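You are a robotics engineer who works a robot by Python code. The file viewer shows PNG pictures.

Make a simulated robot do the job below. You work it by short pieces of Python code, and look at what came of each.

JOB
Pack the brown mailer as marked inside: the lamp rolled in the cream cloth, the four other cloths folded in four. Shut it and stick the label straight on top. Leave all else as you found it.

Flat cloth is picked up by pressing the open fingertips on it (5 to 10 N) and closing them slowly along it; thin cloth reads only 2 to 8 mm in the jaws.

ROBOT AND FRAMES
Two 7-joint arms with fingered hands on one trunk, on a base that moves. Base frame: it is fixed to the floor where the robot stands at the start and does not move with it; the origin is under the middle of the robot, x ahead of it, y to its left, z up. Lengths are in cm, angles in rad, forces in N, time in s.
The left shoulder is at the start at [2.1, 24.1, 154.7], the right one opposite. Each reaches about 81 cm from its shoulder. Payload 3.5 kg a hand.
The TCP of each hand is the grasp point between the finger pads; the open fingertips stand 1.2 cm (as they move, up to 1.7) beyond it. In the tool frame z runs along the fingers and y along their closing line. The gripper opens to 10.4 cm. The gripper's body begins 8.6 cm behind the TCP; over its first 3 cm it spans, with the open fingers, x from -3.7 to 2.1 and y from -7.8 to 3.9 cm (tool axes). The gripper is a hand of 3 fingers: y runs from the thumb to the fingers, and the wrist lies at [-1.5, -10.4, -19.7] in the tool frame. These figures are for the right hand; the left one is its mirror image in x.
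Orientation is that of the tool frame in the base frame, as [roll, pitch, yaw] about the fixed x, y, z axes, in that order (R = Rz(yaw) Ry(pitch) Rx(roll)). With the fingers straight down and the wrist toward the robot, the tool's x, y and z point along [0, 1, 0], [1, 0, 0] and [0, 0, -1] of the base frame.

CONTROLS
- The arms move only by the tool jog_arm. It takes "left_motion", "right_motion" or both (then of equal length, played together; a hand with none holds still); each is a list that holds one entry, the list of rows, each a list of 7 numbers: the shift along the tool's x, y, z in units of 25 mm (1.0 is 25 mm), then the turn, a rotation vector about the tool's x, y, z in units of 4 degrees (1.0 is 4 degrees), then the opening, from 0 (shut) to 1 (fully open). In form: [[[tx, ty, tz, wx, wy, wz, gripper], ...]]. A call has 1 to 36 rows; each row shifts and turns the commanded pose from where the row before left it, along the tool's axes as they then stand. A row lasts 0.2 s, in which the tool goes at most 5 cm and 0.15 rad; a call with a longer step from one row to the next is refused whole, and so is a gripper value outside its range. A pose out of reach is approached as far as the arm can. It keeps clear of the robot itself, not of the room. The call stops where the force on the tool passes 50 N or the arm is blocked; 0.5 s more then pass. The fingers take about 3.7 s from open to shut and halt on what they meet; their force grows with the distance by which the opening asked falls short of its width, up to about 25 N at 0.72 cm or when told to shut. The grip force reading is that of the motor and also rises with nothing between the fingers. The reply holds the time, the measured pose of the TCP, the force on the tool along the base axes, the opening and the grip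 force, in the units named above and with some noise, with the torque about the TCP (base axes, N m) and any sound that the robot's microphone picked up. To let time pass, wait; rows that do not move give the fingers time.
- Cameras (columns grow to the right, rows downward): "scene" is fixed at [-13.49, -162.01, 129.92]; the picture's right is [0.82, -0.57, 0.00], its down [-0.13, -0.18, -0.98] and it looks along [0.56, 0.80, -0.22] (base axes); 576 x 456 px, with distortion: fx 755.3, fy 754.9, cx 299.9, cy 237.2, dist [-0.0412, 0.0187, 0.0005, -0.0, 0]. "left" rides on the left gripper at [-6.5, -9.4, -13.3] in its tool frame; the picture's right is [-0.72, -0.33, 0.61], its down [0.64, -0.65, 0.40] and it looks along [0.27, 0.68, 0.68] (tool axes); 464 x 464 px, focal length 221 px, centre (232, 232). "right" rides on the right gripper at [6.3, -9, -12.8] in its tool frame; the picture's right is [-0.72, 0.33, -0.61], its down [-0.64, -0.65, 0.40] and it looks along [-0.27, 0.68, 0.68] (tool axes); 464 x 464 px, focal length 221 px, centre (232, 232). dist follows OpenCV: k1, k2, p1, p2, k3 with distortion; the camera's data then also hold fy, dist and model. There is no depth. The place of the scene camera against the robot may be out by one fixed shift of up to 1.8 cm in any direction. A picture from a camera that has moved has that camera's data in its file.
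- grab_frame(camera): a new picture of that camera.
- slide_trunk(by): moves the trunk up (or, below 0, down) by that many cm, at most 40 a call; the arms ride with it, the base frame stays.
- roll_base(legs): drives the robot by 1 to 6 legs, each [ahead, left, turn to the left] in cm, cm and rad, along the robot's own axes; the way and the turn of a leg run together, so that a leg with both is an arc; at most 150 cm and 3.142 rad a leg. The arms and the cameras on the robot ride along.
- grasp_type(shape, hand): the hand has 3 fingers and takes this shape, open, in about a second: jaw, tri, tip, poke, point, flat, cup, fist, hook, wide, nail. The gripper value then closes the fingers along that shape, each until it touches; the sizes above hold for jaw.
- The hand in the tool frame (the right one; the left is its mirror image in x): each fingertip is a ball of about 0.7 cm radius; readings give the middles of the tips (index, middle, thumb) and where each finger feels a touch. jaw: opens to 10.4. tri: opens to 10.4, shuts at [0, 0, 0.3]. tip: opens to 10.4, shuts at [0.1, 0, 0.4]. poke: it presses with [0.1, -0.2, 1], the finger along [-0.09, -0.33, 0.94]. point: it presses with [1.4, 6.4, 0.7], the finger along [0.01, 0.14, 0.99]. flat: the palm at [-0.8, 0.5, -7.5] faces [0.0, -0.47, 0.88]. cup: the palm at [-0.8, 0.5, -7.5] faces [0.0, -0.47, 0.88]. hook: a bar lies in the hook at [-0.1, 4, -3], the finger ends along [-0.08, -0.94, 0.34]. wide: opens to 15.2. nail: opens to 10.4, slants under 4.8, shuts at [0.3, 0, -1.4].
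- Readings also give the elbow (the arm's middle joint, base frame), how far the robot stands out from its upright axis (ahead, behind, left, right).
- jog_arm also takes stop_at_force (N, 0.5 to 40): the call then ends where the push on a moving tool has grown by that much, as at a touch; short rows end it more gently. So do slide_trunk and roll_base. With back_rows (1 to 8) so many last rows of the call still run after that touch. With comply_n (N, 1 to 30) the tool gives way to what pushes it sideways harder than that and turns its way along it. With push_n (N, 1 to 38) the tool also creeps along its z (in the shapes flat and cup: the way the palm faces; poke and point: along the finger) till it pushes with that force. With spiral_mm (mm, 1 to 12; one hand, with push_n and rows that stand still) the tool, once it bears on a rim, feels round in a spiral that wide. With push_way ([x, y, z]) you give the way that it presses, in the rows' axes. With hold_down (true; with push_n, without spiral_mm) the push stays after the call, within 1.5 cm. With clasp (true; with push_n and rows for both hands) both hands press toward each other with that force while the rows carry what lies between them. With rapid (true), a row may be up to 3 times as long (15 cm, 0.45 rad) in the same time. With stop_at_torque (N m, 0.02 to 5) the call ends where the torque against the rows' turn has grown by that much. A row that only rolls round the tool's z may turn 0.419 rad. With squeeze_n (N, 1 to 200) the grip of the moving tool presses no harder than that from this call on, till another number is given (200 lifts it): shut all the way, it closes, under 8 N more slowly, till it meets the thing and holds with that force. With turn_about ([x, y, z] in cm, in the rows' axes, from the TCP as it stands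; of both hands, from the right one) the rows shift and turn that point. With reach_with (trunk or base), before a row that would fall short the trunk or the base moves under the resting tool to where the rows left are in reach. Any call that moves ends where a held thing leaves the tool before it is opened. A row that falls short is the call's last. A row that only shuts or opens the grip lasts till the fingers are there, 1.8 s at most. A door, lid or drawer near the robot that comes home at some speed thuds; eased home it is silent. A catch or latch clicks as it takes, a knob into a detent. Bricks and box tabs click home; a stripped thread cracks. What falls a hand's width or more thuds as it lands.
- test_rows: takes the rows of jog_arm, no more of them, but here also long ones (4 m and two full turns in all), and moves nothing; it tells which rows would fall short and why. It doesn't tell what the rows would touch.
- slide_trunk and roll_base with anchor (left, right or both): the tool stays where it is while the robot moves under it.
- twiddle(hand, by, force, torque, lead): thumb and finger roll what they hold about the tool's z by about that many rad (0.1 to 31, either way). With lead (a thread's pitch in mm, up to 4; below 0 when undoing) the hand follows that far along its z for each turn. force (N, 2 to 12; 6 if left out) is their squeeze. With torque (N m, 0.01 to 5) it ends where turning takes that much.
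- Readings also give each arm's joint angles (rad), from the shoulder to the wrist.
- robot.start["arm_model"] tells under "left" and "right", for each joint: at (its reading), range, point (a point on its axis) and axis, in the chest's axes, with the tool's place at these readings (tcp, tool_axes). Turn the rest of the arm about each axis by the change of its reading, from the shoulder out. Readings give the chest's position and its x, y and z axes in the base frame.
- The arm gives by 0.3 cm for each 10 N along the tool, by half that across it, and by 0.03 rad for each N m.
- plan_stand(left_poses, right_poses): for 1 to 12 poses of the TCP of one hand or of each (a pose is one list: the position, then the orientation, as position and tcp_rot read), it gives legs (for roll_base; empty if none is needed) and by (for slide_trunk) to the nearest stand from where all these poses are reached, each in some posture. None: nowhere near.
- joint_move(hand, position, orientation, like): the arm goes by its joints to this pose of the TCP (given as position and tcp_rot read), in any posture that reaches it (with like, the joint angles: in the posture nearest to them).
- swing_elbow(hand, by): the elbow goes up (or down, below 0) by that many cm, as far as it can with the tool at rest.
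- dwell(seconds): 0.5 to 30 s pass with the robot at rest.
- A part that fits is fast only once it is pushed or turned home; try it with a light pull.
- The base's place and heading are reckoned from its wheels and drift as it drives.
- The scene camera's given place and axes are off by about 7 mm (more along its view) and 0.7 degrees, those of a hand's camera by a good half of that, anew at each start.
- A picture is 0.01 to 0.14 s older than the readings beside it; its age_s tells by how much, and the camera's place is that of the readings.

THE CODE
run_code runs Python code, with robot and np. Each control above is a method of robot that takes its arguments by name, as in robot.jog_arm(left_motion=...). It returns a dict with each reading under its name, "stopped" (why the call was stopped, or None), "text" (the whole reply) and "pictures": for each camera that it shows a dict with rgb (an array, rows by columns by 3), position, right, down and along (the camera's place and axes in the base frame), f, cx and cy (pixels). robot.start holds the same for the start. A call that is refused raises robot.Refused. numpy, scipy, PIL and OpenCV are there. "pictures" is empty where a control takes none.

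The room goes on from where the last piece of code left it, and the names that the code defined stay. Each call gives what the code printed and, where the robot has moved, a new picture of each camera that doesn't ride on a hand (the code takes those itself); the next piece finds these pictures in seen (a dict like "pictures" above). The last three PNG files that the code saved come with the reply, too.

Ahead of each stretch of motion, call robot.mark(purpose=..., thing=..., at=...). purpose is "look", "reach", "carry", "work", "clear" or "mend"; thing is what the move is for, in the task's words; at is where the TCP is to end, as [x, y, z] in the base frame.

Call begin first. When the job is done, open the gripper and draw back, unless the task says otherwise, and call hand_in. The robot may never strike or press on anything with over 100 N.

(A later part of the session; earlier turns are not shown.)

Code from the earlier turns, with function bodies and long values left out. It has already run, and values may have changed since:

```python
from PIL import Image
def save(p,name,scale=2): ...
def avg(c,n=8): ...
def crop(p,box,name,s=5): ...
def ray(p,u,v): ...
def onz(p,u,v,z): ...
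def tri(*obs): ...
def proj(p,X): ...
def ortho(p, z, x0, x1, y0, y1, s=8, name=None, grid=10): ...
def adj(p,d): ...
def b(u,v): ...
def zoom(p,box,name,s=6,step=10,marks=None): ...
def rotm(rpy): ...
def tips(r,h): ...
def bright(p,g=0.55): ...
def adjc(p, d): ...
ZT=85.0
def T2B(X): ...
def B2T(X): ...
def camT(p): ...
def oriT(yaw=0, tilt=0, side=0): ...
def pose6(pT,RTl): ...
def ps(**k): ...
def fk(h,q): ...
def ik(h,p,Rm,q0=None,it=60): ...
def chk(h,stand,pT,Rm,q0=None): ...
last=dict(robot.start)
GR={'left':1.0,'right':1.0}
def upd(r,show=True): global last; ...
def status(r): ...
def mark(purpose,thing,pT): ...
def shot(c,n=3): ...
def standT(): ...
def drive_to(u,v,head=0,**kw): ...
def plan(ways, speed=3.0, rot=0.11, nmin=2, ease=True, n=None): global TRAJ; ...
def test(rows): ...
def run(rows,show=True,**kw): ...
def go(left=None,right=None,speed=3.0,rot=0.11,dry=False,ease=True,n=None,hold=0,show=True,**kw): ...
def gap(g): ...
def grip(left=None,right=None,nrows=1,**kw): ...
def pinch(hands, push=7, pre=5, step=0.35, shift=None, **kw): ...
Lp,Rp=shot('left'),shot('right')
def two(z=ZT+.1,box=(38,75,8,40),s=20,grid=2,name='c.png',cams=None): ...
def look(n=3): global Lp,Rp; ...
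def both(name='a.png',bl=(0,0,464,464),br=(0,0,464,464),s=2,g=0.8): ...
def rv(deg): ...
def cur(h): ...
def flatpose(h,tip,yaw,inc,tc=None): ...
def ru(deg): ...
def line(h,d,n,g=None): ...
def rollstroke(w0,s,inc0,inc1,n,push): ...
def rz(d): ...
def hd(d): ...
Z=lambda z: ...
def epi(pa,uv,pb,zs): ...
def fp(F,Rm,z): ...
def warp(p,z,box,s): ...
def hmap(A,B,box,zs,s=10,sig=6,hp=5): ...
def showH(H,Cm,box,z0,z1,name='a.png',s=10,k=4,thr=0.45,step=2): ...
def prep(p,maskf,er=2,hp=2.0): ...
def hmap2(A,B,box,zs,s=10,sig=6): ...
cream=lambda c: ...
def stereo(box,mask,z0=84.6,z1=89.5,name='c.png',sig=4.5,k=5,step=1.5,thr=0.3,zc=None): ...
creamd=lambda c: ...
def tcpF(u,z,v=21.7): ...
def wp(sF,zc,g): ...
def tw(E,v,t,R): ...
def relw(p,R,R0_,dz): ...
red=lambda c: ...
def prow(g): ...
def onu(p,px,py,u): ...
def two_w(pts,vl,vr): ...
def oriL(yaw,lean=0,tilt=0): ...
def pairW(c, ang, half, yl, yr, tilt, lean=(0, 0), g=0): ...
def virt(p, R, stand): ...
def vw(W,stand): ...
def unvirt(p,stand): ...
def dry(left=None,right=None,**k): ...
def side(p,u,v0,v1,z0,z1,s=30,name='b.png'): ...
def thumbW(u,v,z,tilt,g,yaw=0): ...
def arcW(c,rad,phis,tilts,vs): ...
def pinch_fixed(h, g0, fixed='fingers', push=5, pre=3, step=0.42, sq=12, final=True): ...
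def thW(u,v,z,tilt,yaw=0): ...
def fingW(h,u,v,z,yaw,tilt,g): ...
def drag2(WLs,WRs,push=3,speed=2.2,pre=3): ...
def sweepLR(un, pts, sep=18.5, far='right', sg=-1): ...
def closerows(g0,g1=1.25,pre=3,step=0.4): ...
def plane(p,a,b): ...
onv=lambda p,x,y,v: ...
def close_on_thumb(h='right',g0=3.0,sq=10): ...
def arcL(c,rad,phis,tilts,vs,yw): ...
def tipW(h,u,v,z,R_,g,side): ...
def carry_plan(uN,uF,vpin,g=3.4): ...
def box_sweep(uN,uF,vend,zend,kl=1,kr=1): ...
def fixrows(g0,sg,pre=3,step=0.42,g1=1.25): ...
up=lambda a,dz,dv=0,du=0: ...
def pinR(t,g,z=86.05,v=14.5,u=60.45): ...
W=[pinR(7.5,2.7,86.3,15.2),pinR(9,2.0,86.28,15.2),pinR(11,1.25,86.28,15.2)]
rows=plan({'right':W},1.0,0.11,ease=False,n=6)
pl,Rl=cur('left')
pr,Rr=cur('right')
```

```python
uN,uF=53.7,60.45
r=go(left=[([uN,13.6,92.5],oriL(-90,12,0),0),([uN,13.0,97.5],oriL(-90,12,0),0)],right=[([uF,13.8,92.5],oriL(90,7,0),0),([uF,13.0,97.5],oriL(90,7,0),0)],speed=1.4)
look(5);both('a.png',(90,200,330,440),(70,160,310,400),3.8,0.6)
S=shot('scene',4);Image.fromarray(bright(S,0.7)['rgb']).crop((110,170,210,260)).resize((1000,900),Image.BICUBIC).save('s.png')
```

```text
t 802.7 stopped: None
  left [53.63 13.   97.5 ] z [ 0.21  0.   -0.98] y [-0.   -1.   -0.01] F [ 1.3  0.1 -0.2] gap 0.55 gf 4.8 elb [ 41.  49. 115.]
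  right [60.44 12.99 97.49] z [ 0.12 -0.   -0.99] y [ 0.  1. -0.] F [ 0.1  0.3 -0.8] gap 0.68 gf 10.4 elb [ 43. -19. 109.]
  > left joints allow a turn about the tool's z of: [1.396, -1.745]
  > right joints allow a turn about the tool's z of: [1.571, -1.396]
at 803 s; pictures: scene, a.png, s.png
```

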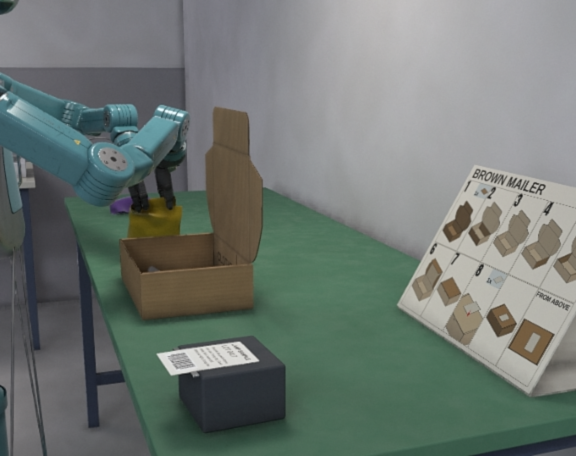

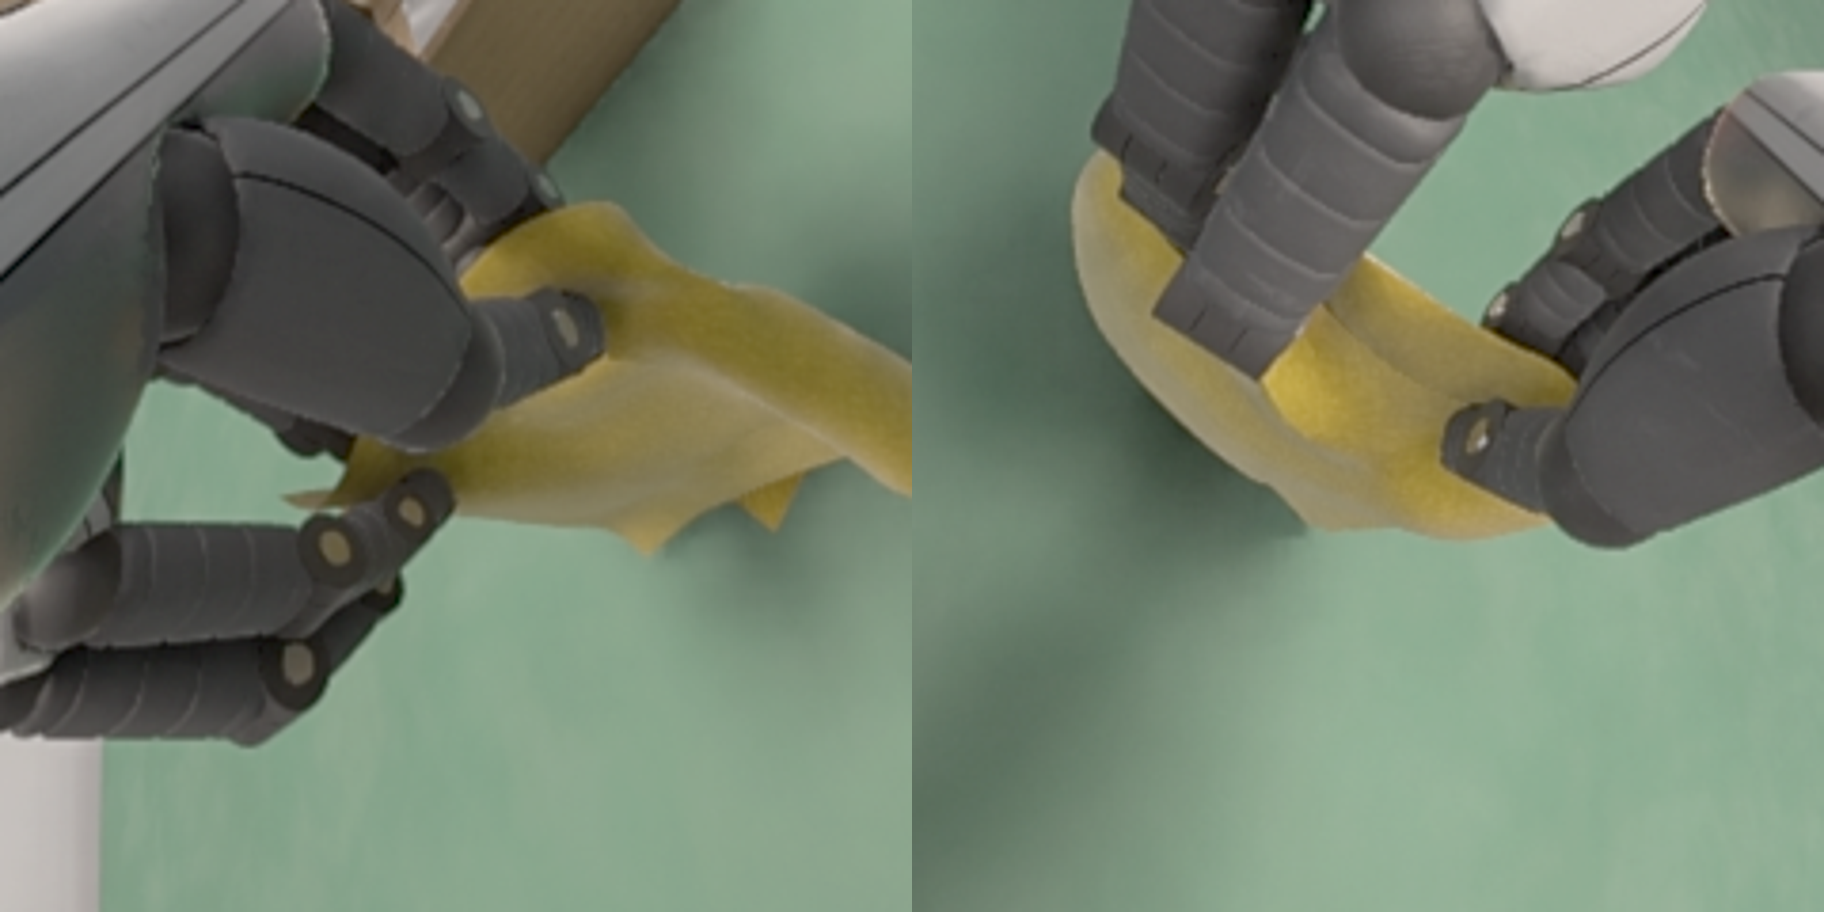

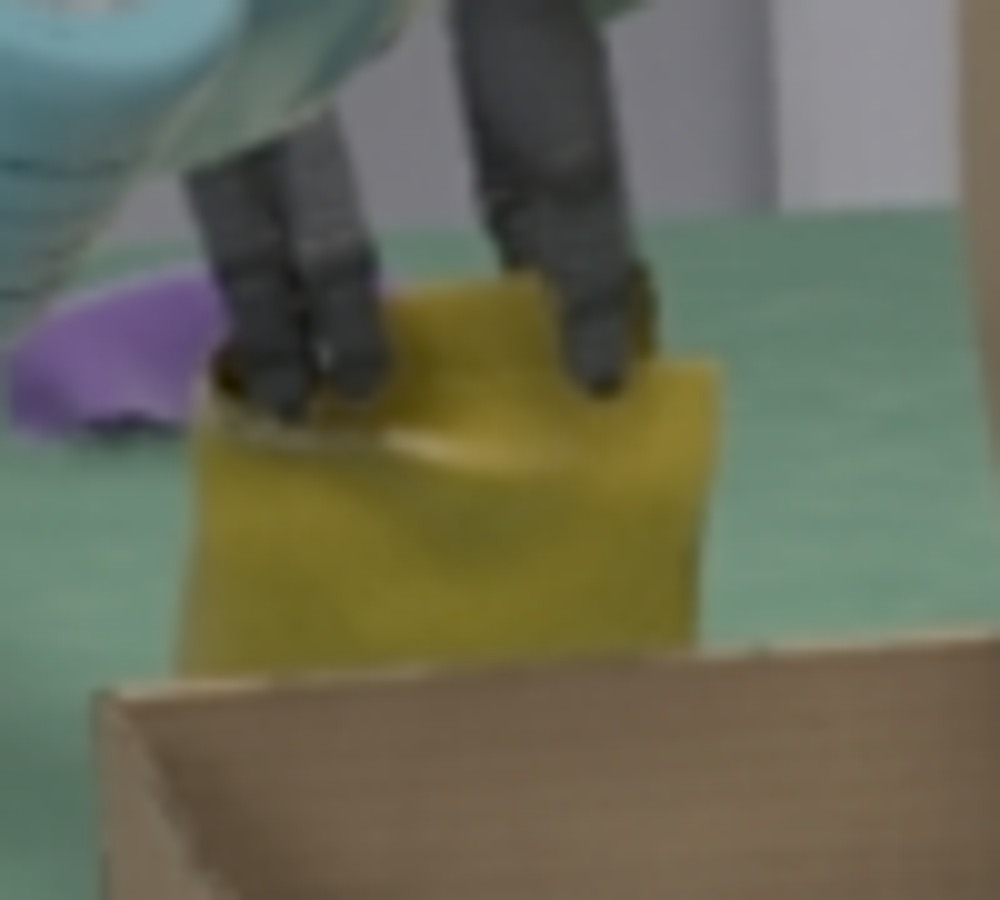

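```python
two(93.2,(42,74,-36,6),18,2,'c.png',cams=(Lp,))
pts=[(6,98.5,0),(-2,98.3,4),(-8,96.8,9),(-12.8,94,13),(-15.4,91.6,15),(-17,90.0,15)]
bl=[([uN+0.2,v,z],oriL(-90,12,-t*0.3),0) for v,z,t in pts];br=[([uF+0.2,v,z],oriL(90,7,t*0.7),0) for v,z,t in pts]
print(dry(bl,br))
```

```text
left hand would fall short: row 13 (row 13: joint 2 at its end (1 is at the shoulder); short by 0.4 cm and 0.0 rad; the last pose is in reach with the trunk moved by -20.0 cm; with reach_with the robot looks for a place from which the rows are in reach)
left
at 803 s; pictures: scene, c.png
```

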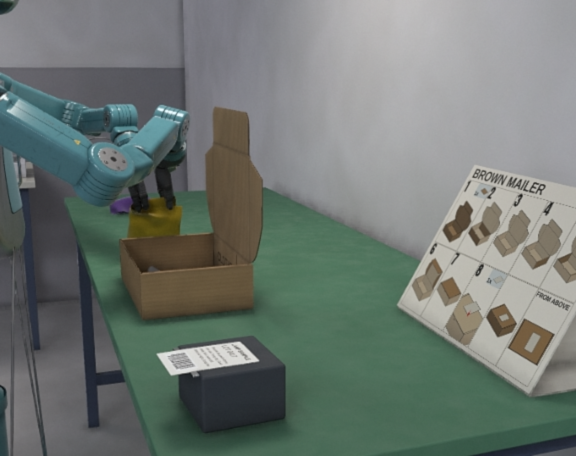

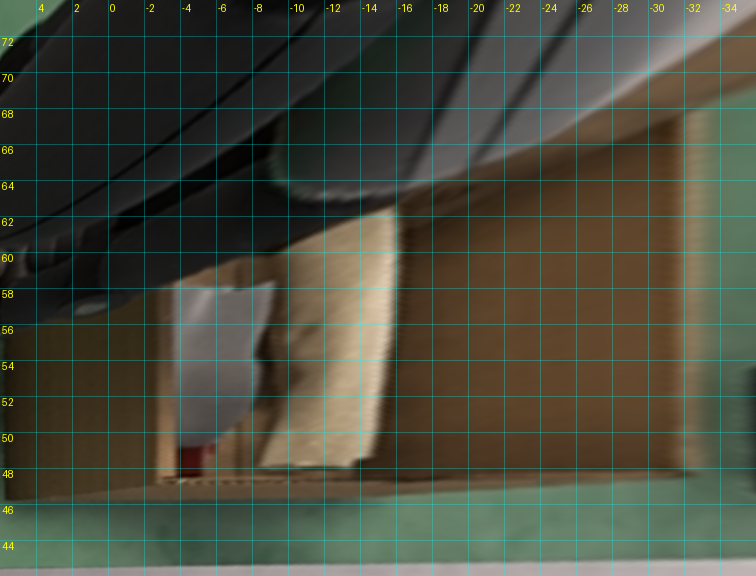

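```python
for kl in (0,-0.3,-0.6):
  for ve in (-17.2,):
    pts=[(6,98.5,0),(-2.4,98.3,4),(-8.4,96.8,9),(-13.1,94,13),(ve+1.6,91.6,15),(ve,90.0,15)]
    bl=[([uN+0.2,v,z],oriL(-90,12,-t*kl),0) for v,z,t in pts];br=[([uF+0.2,v,z],oriL(90,7,t*0.7),0) for v,z,t in pts]
    print(kl,ve,dry(bl,br,speed=1.7)[:150])
```

```text
0 -17.2 OK
-0.3 -17.2 OK
-0.6 -17.2 OK
at 803 s; pictures: scene
```

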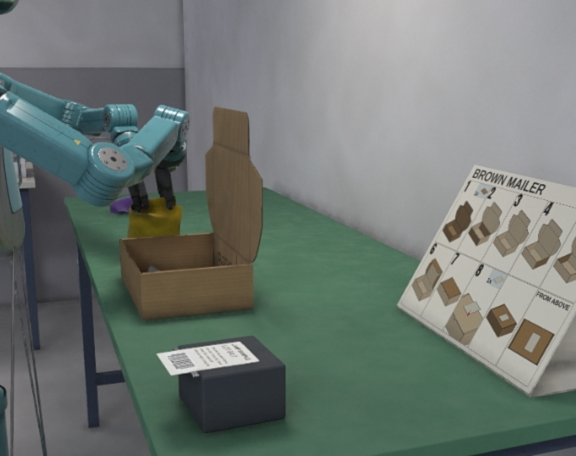

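```python
bl=[([uN+0.2,v,z],oriL(-90,12,0),0) for v,z,t in pts];br=[([uF+0.2,v,z],oriL(90,7,t*0.7),0) for v,z,t in pts]
mark('carry','yellow cloth',br[-1][0])
r=go(left=bl,right=br,speed=1.7)
look(5);both('a.png',g=0.65);two(88.0,(44,70,-30,2),22,2,'c.png')
```

```text
t 808.2 stopped: None
  left [ 53.94 -17.27  90.12] z [ 0.21 -0.01 -0.98] y [-0.   -1.    0.01] F [ 1.   0.2 -0.4] gap 0.55 gf 4.9 elb [ 42.  19. 114.]
  right [ 60.57 -17.16  90.02] z [ 0.12  0.18 -0.98] y [-0.02  0.98  0.18] F [ 0.  -0.1 -0.6] gap 0.59 gf 10.2 elb [ 32. -35. 108.]
  > left joints allow a turn about the tool's z of: [0.0, -0.873]
  > right joints allow a turn about the tool's z of: [1.571, -1.92]
at 811 s; pictures: scene, a.png, c.png
```

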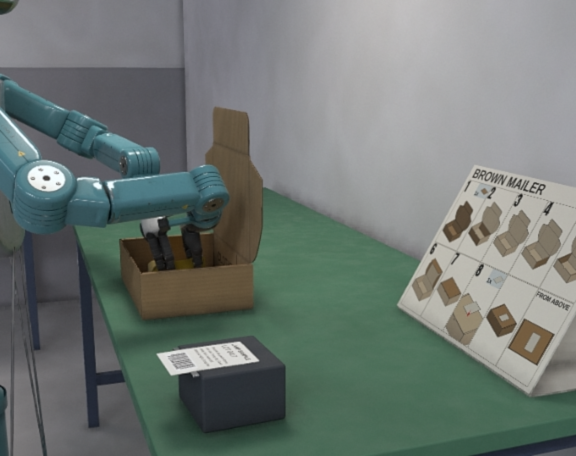

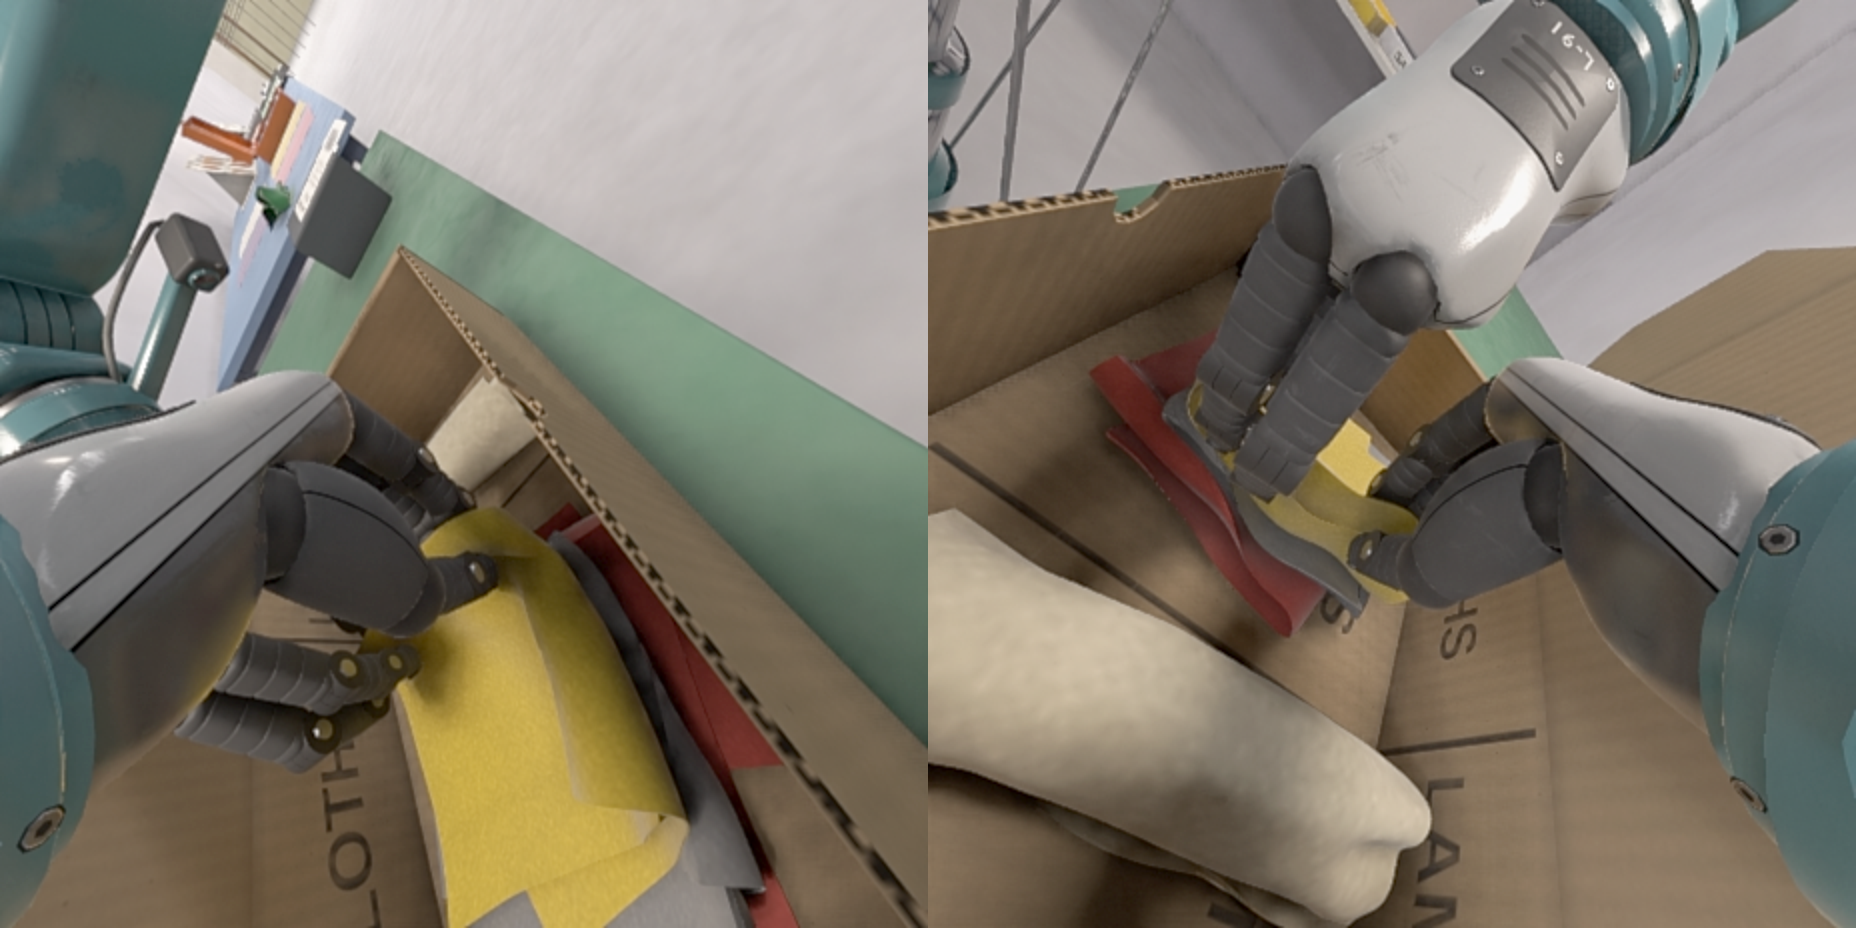

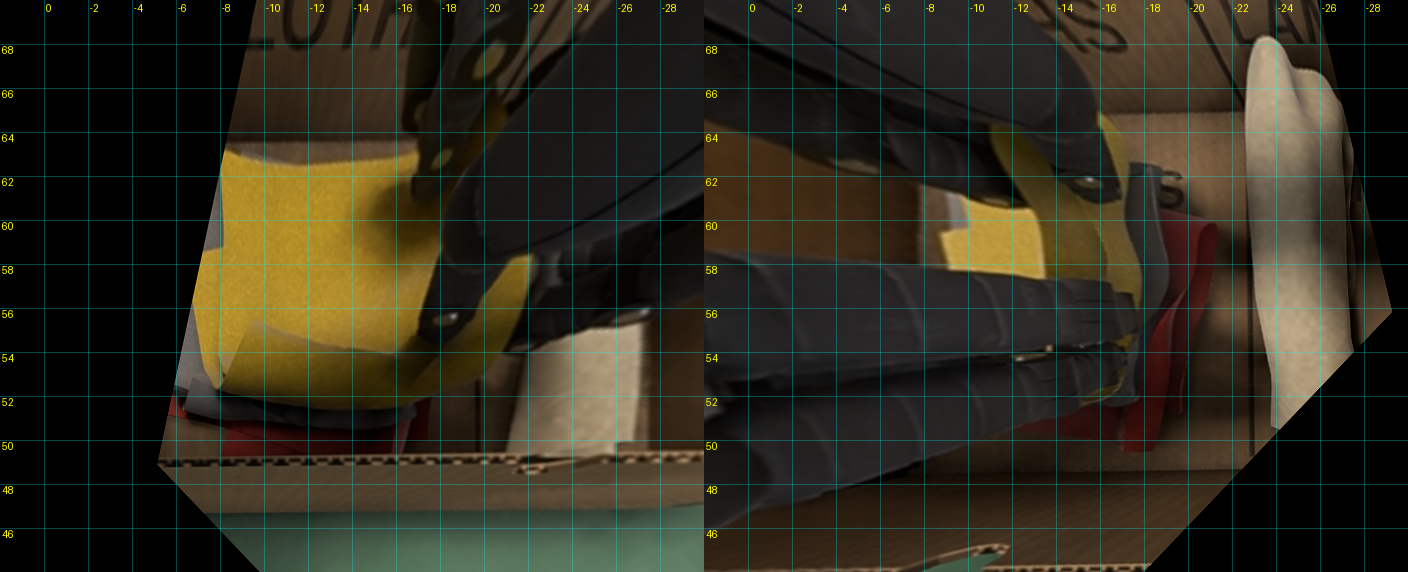

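```python
a=16
pl=np.array([54.1,-16.7,89.8]);d=6.65*np.array([np.cos(np.radians(a)),np.sin(np.radians(a)),0])
WL=[(list(pl),oriL(-90+a,12,0),0)];WR=[(list(pl+d),oriL(90+a,7,8),0)]
print(dry(WL,WR,speed=0.7,rot=0.06))
mark('work','yellow cloth',WR[-1][0])
```

```text
OK
at 814 s; pictures: scene
```

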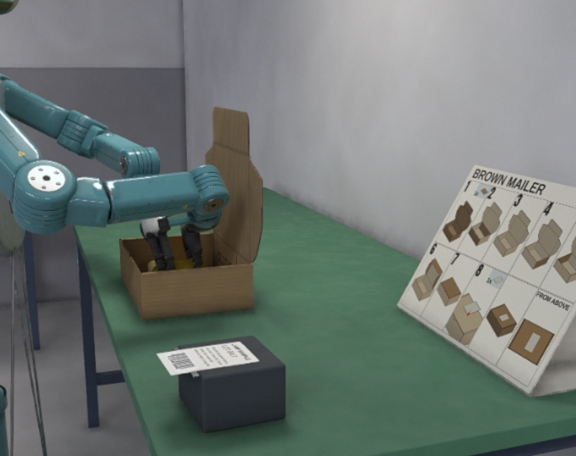

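```python
WL=[(list(pl),oriL(-90+8,12,0),0)];WR=[(list(pl+d),oriL(91,8,8),0)]
r=go(left=WL,right=WR,speed=0.7,rot=0.06)
look(5);both('a.png',g=0.65);two(88.0,(44,70,-30,2),22,2,'c.png')
```

```text
t 817.7 stopped: None
  left [ 54.12 -16.66  89.77] z [ 0.2   0.01 -0.98] y [ 0.14 -0.99  0.02] F [ 0.8  0.2 -0.1] gap 0.55 gf 4.2 elb [ 42.  20. 113.]
  right [ 60.52 -14.82  89.84] z [ 0.13  0.15 -0.98] y [-0.04  0.99  0.14] F [ 0.7 -0.8 -0.8] gap 0.59 gf 10.3 elb [ 33. -35. 108.]
  > left joints allow a turn about the tool's z of: [0.175, -0.698]
  > right joints allow a turn about the tool's z of: [1.571, -2.094]
at 818 s; pictures: scene, a.png, c.png
```

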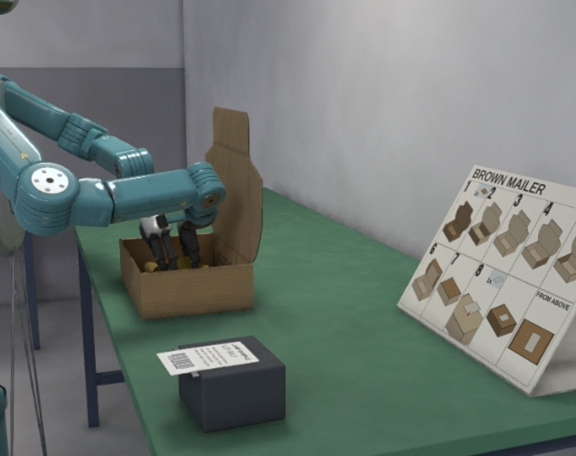

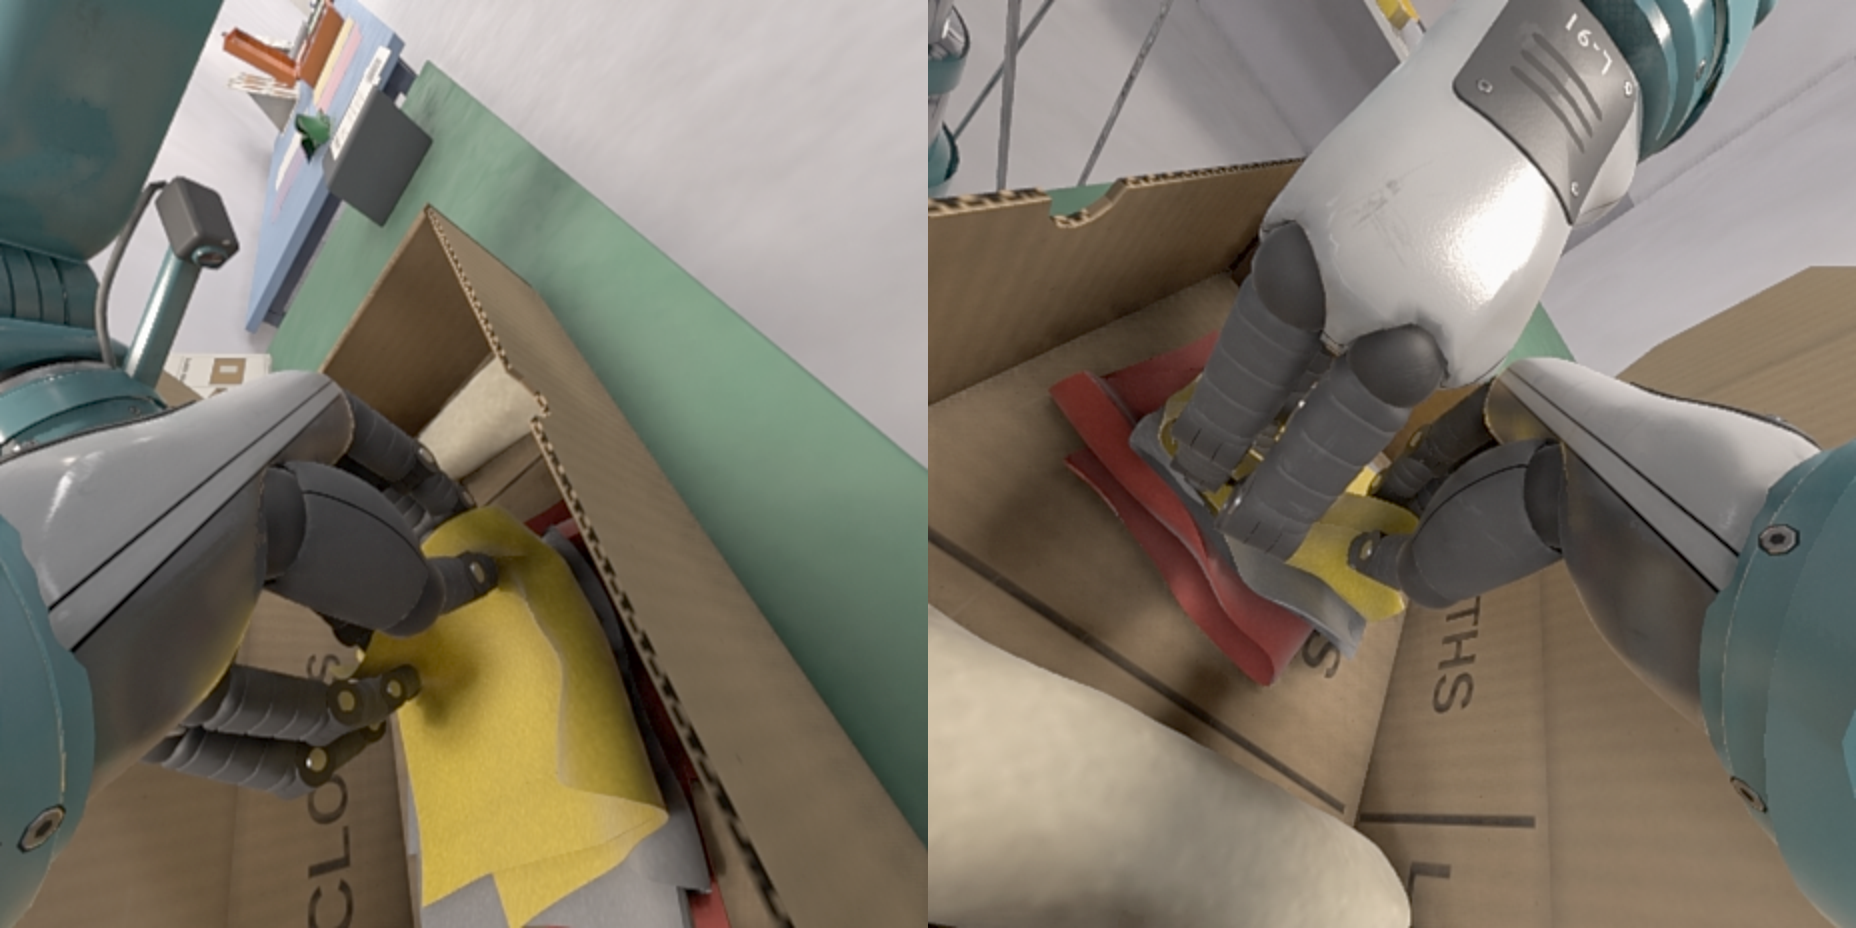

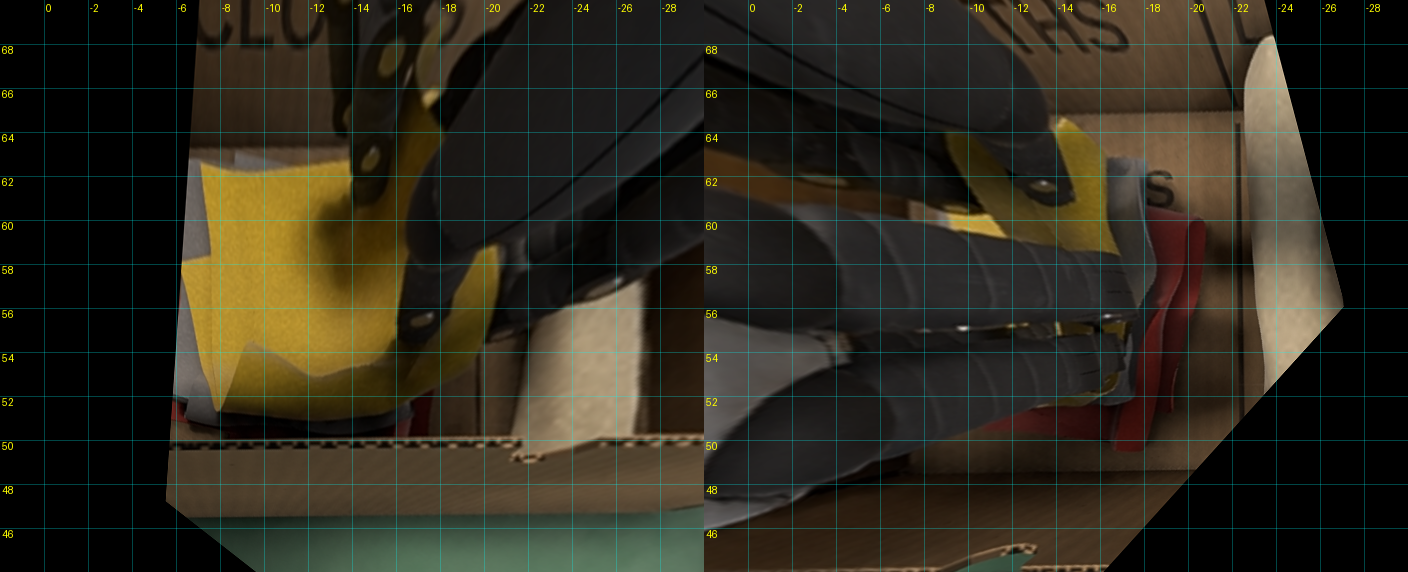

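```python
pl,Rl=cur('left');pr,Rr=cur('right')
mark('clear','yellow cloth',[60.3,-14,98])
r=go(left=[(list(pl+[0,-0.35,0]),Rl,gap(2.7))],right=[(list(pr+[0,-0.9,0]),Rr,gap(3.0))],speed=0.8,hold=1)
look(3);both('b.png',g=0.65)
r=go(left=[([54.0,-16.9,93.5],oriL(-84,12,2),gap(2.8)),([53.5,-13,98.5],oriL(-84,12,2),gap(2.8))],right=[([60.4,-15.9,93.5],oriL(90,8,6),gap(3.0)),([60.3,-13,98.5],oriL(88,8,4),gap(3.0))],speed=1.8)
look(5);both('a.png',g=0.65);two(89.0,(44,70,-30,2),22,2,'c.png')
```

```text
t 820.5 stopped: None
  left [ 54.14 -16.98  89.78] z [ 0.21  0.01 -0.98] y [ 0.14 -0.99  0.02] F [ 1.2  0.  -0.3] gap 2.76 gf 0.1 elb [ 42.  20. 113.]
  right [ 60.49 -15.77  89.81] z [ 0.13  0.15 -0.98] y [-0.04  0.99  0.14] F [ 0.4 -0.1 -0.6] gap 2.76 gf 0.1 elb [ 32. -35. 108.]
  > left joints allow a turn about the tool's z of: [0.175, -0.698]
  > right joints allow a turn about the tool's z of: [1.571, -2.094]
t 822.6 stopped: None
  left [ 53.45 -13.06  98.45] z [ 0.21 -0.04 -0.98] y [ 0.1  -0.99  0.06] F [ 1.  -0.  -0.6] gap 2.82 gf 0.0 elb [ 46.  26. 117.]
  right [ 60.32 -12.99  98.47] z [ 0.15  0.06 -0.99] y [0.02 1.   0.07] F [ 0.1 -0.4 -0.6] gap 2.76 gf 0.1 elb [ 34. -36. 111.]
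  > left joints allow a turn about the tool's z of: [0.873, -1.222]
  > right joints allow a turn about the tool's z of: [1.571, -2.443]
at 823 s; pictures: scene, b.png, a.png, c.png
```

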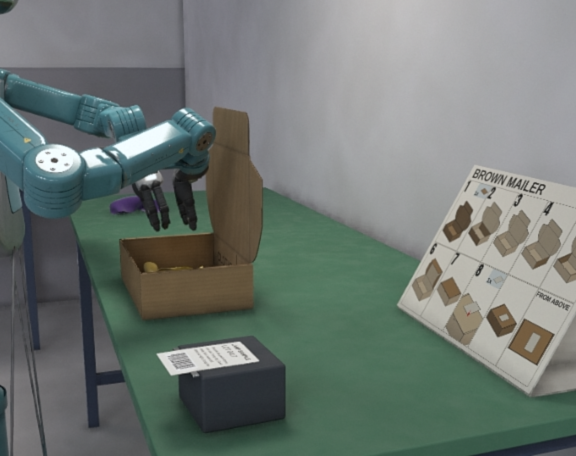

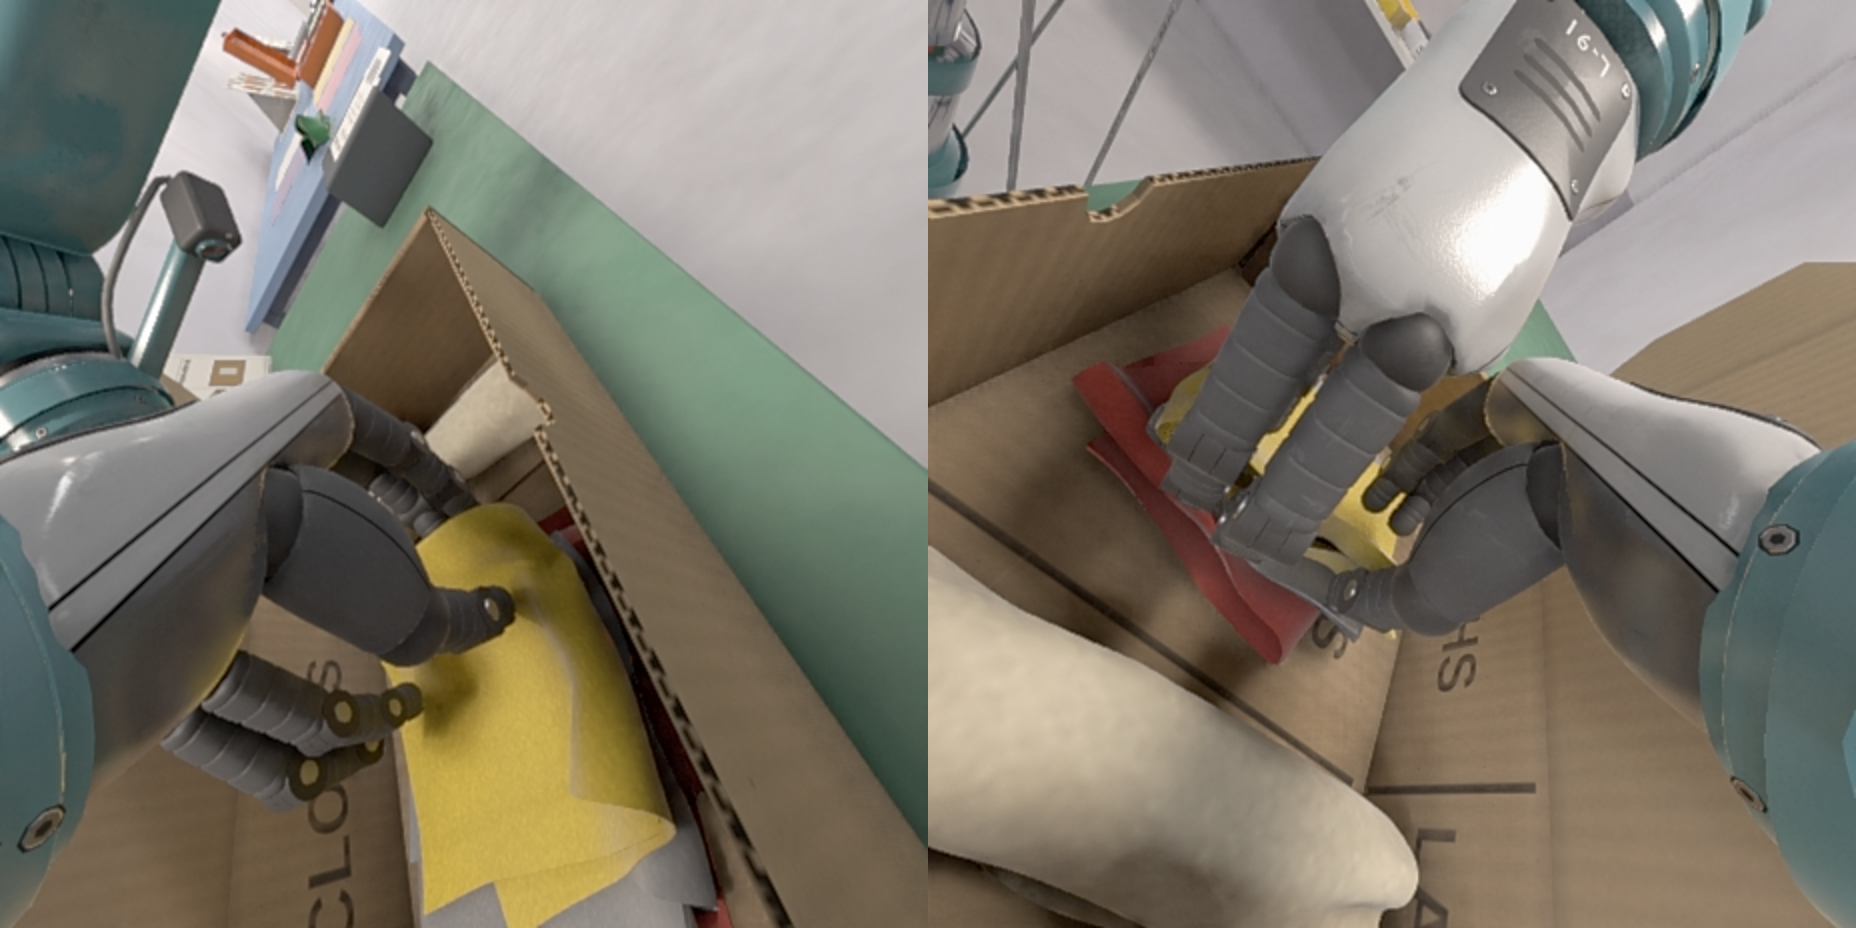

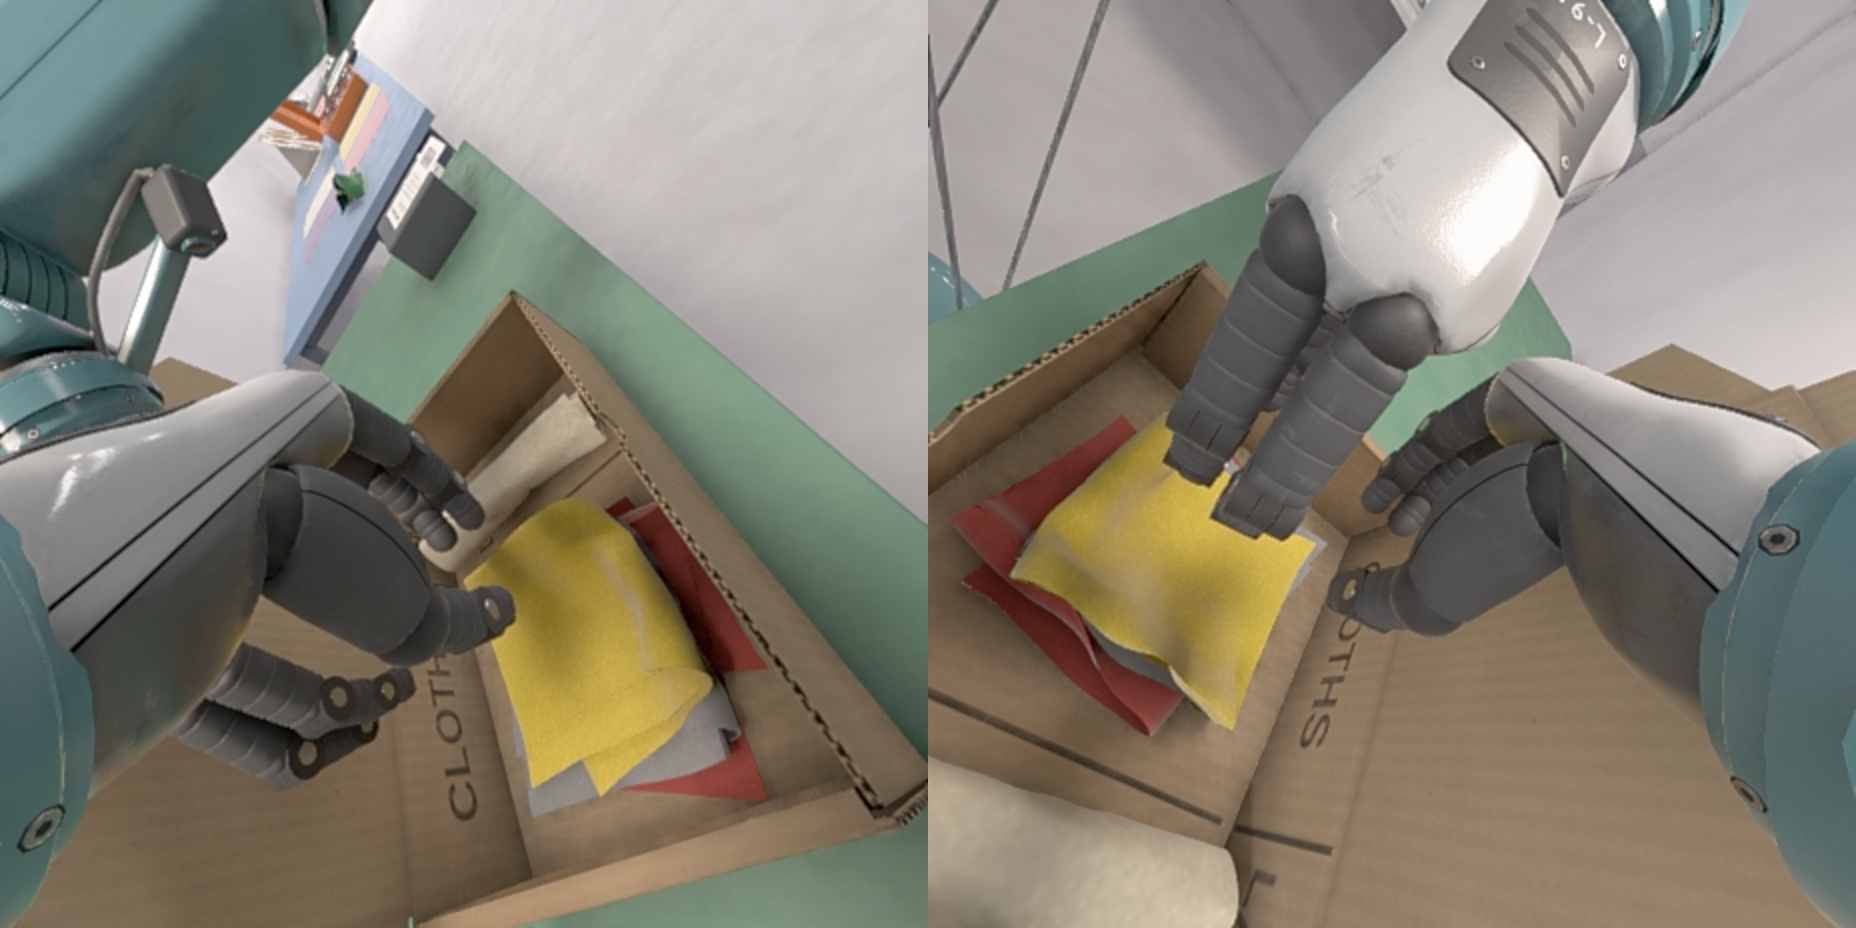

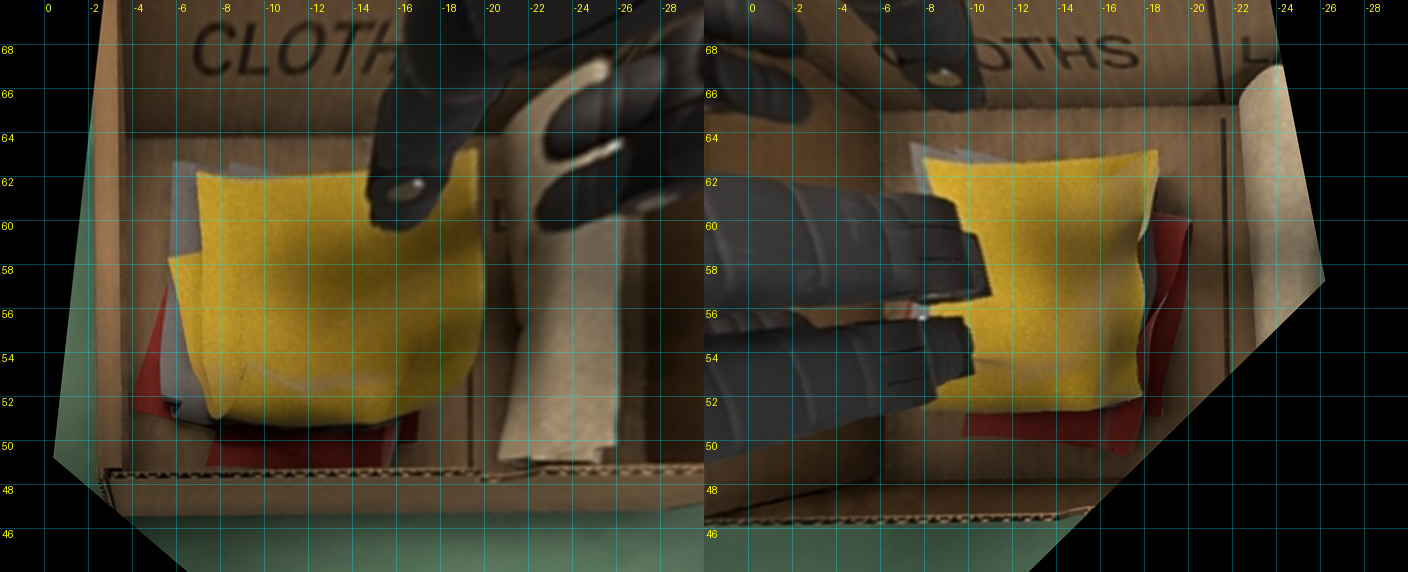

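```python
WL=[([53,3,101],oriL(-55,6,-2),gap(3.5)),([52,21.6,99],oriT(-18,-6),gap(4))]
WR=[([57,-10,101],oriL(55,4,-2),gap(3.5)),([52,-4.4,99],oriT(18,-6),gap(4))]
print(dry(WL,WR))
```

```text
OK
at 823 s; pictures: scene
```

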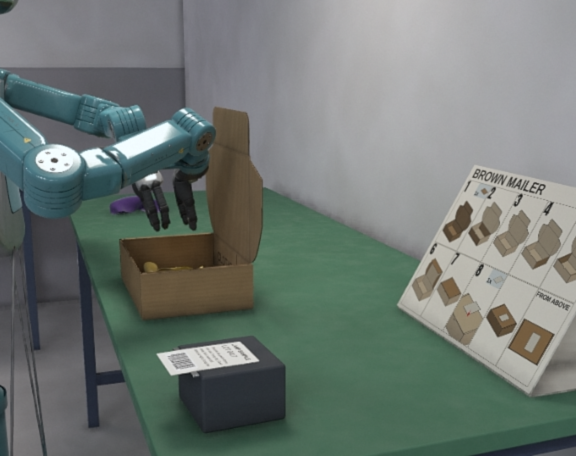

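```python
WL=[([52.5,-1,100],oriL(-75,10,0),gap(3.0)),([52.3,11,100.5],oriL(-45,4,-3),gap(3.5)),([52,21.6,99],oriT(-18,-6),gap(4))]
WR=[([60.0,-13,100.5],oriL(84,7,3),gap(3.0)),([56.5,-10,101],oriL(50,3,-2),gap(3.5)),([52,-4.4,99],oriT(18,-6),gap(4))]
print(dry(WL,WR))
mark('reach','purple cloth',[54,64,99])
r=go(left=WL,right=WR,speed=3.5,rot=0.13)
r=drive_to(15,77,0)
look(5);both('a.png',g=0.7);two(86.0,(46,78,62,94),24,2,'c.png')
```

```text
OK
t 826.3 stopped: None
  left [52.1  21.59 99.05] z [-0.1   0.03 -0.99] y [ 0.94 -0.31 -0.1 ] F [ 0.8 -0.7 -0.2] gap 3.93 gf 0.0 elb [ 38.  53. 117.]
  right [52.01 -4.38 99.06] z [-0.1  -0.03 -0.99] y [ 0.95  0.31 -0.1 ] F [ 1.1 -0.6  0.1] gap 3.67 gf 0.0 elb [ 35. -31. 107.]
  > left joints allow a turn about the tool's z of: [4.014, -1.745]
  > right joints allow a turn about the tool's z of: [0.349, -4.014]
t 830.4 stopped: None
  left [54.35 90.56 99.03] z [-0.1   0.03 -0.99] y [ 0.94 -0.32 -0.1 ] F [ 1.1 -0.5 -0.4] gap 3.93 gf 0.1 elb [ 41. 122. 117.]
  right [54.02 64.55 99.09] z [-0.1  -0.03 -0.99] y [ 0.95  0.3  -0.1 ] F [ 0.6 -0.3 -0.4] gap 3.67 gf 0.0 elb [ 37.  38. 107.]
stand (array([15.264, 77.758]), np.float64(-0.0034357618448815908)) [38.04, 70.35, 126.52]
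at 830 s; pictures: scene, a.png, c.png
```

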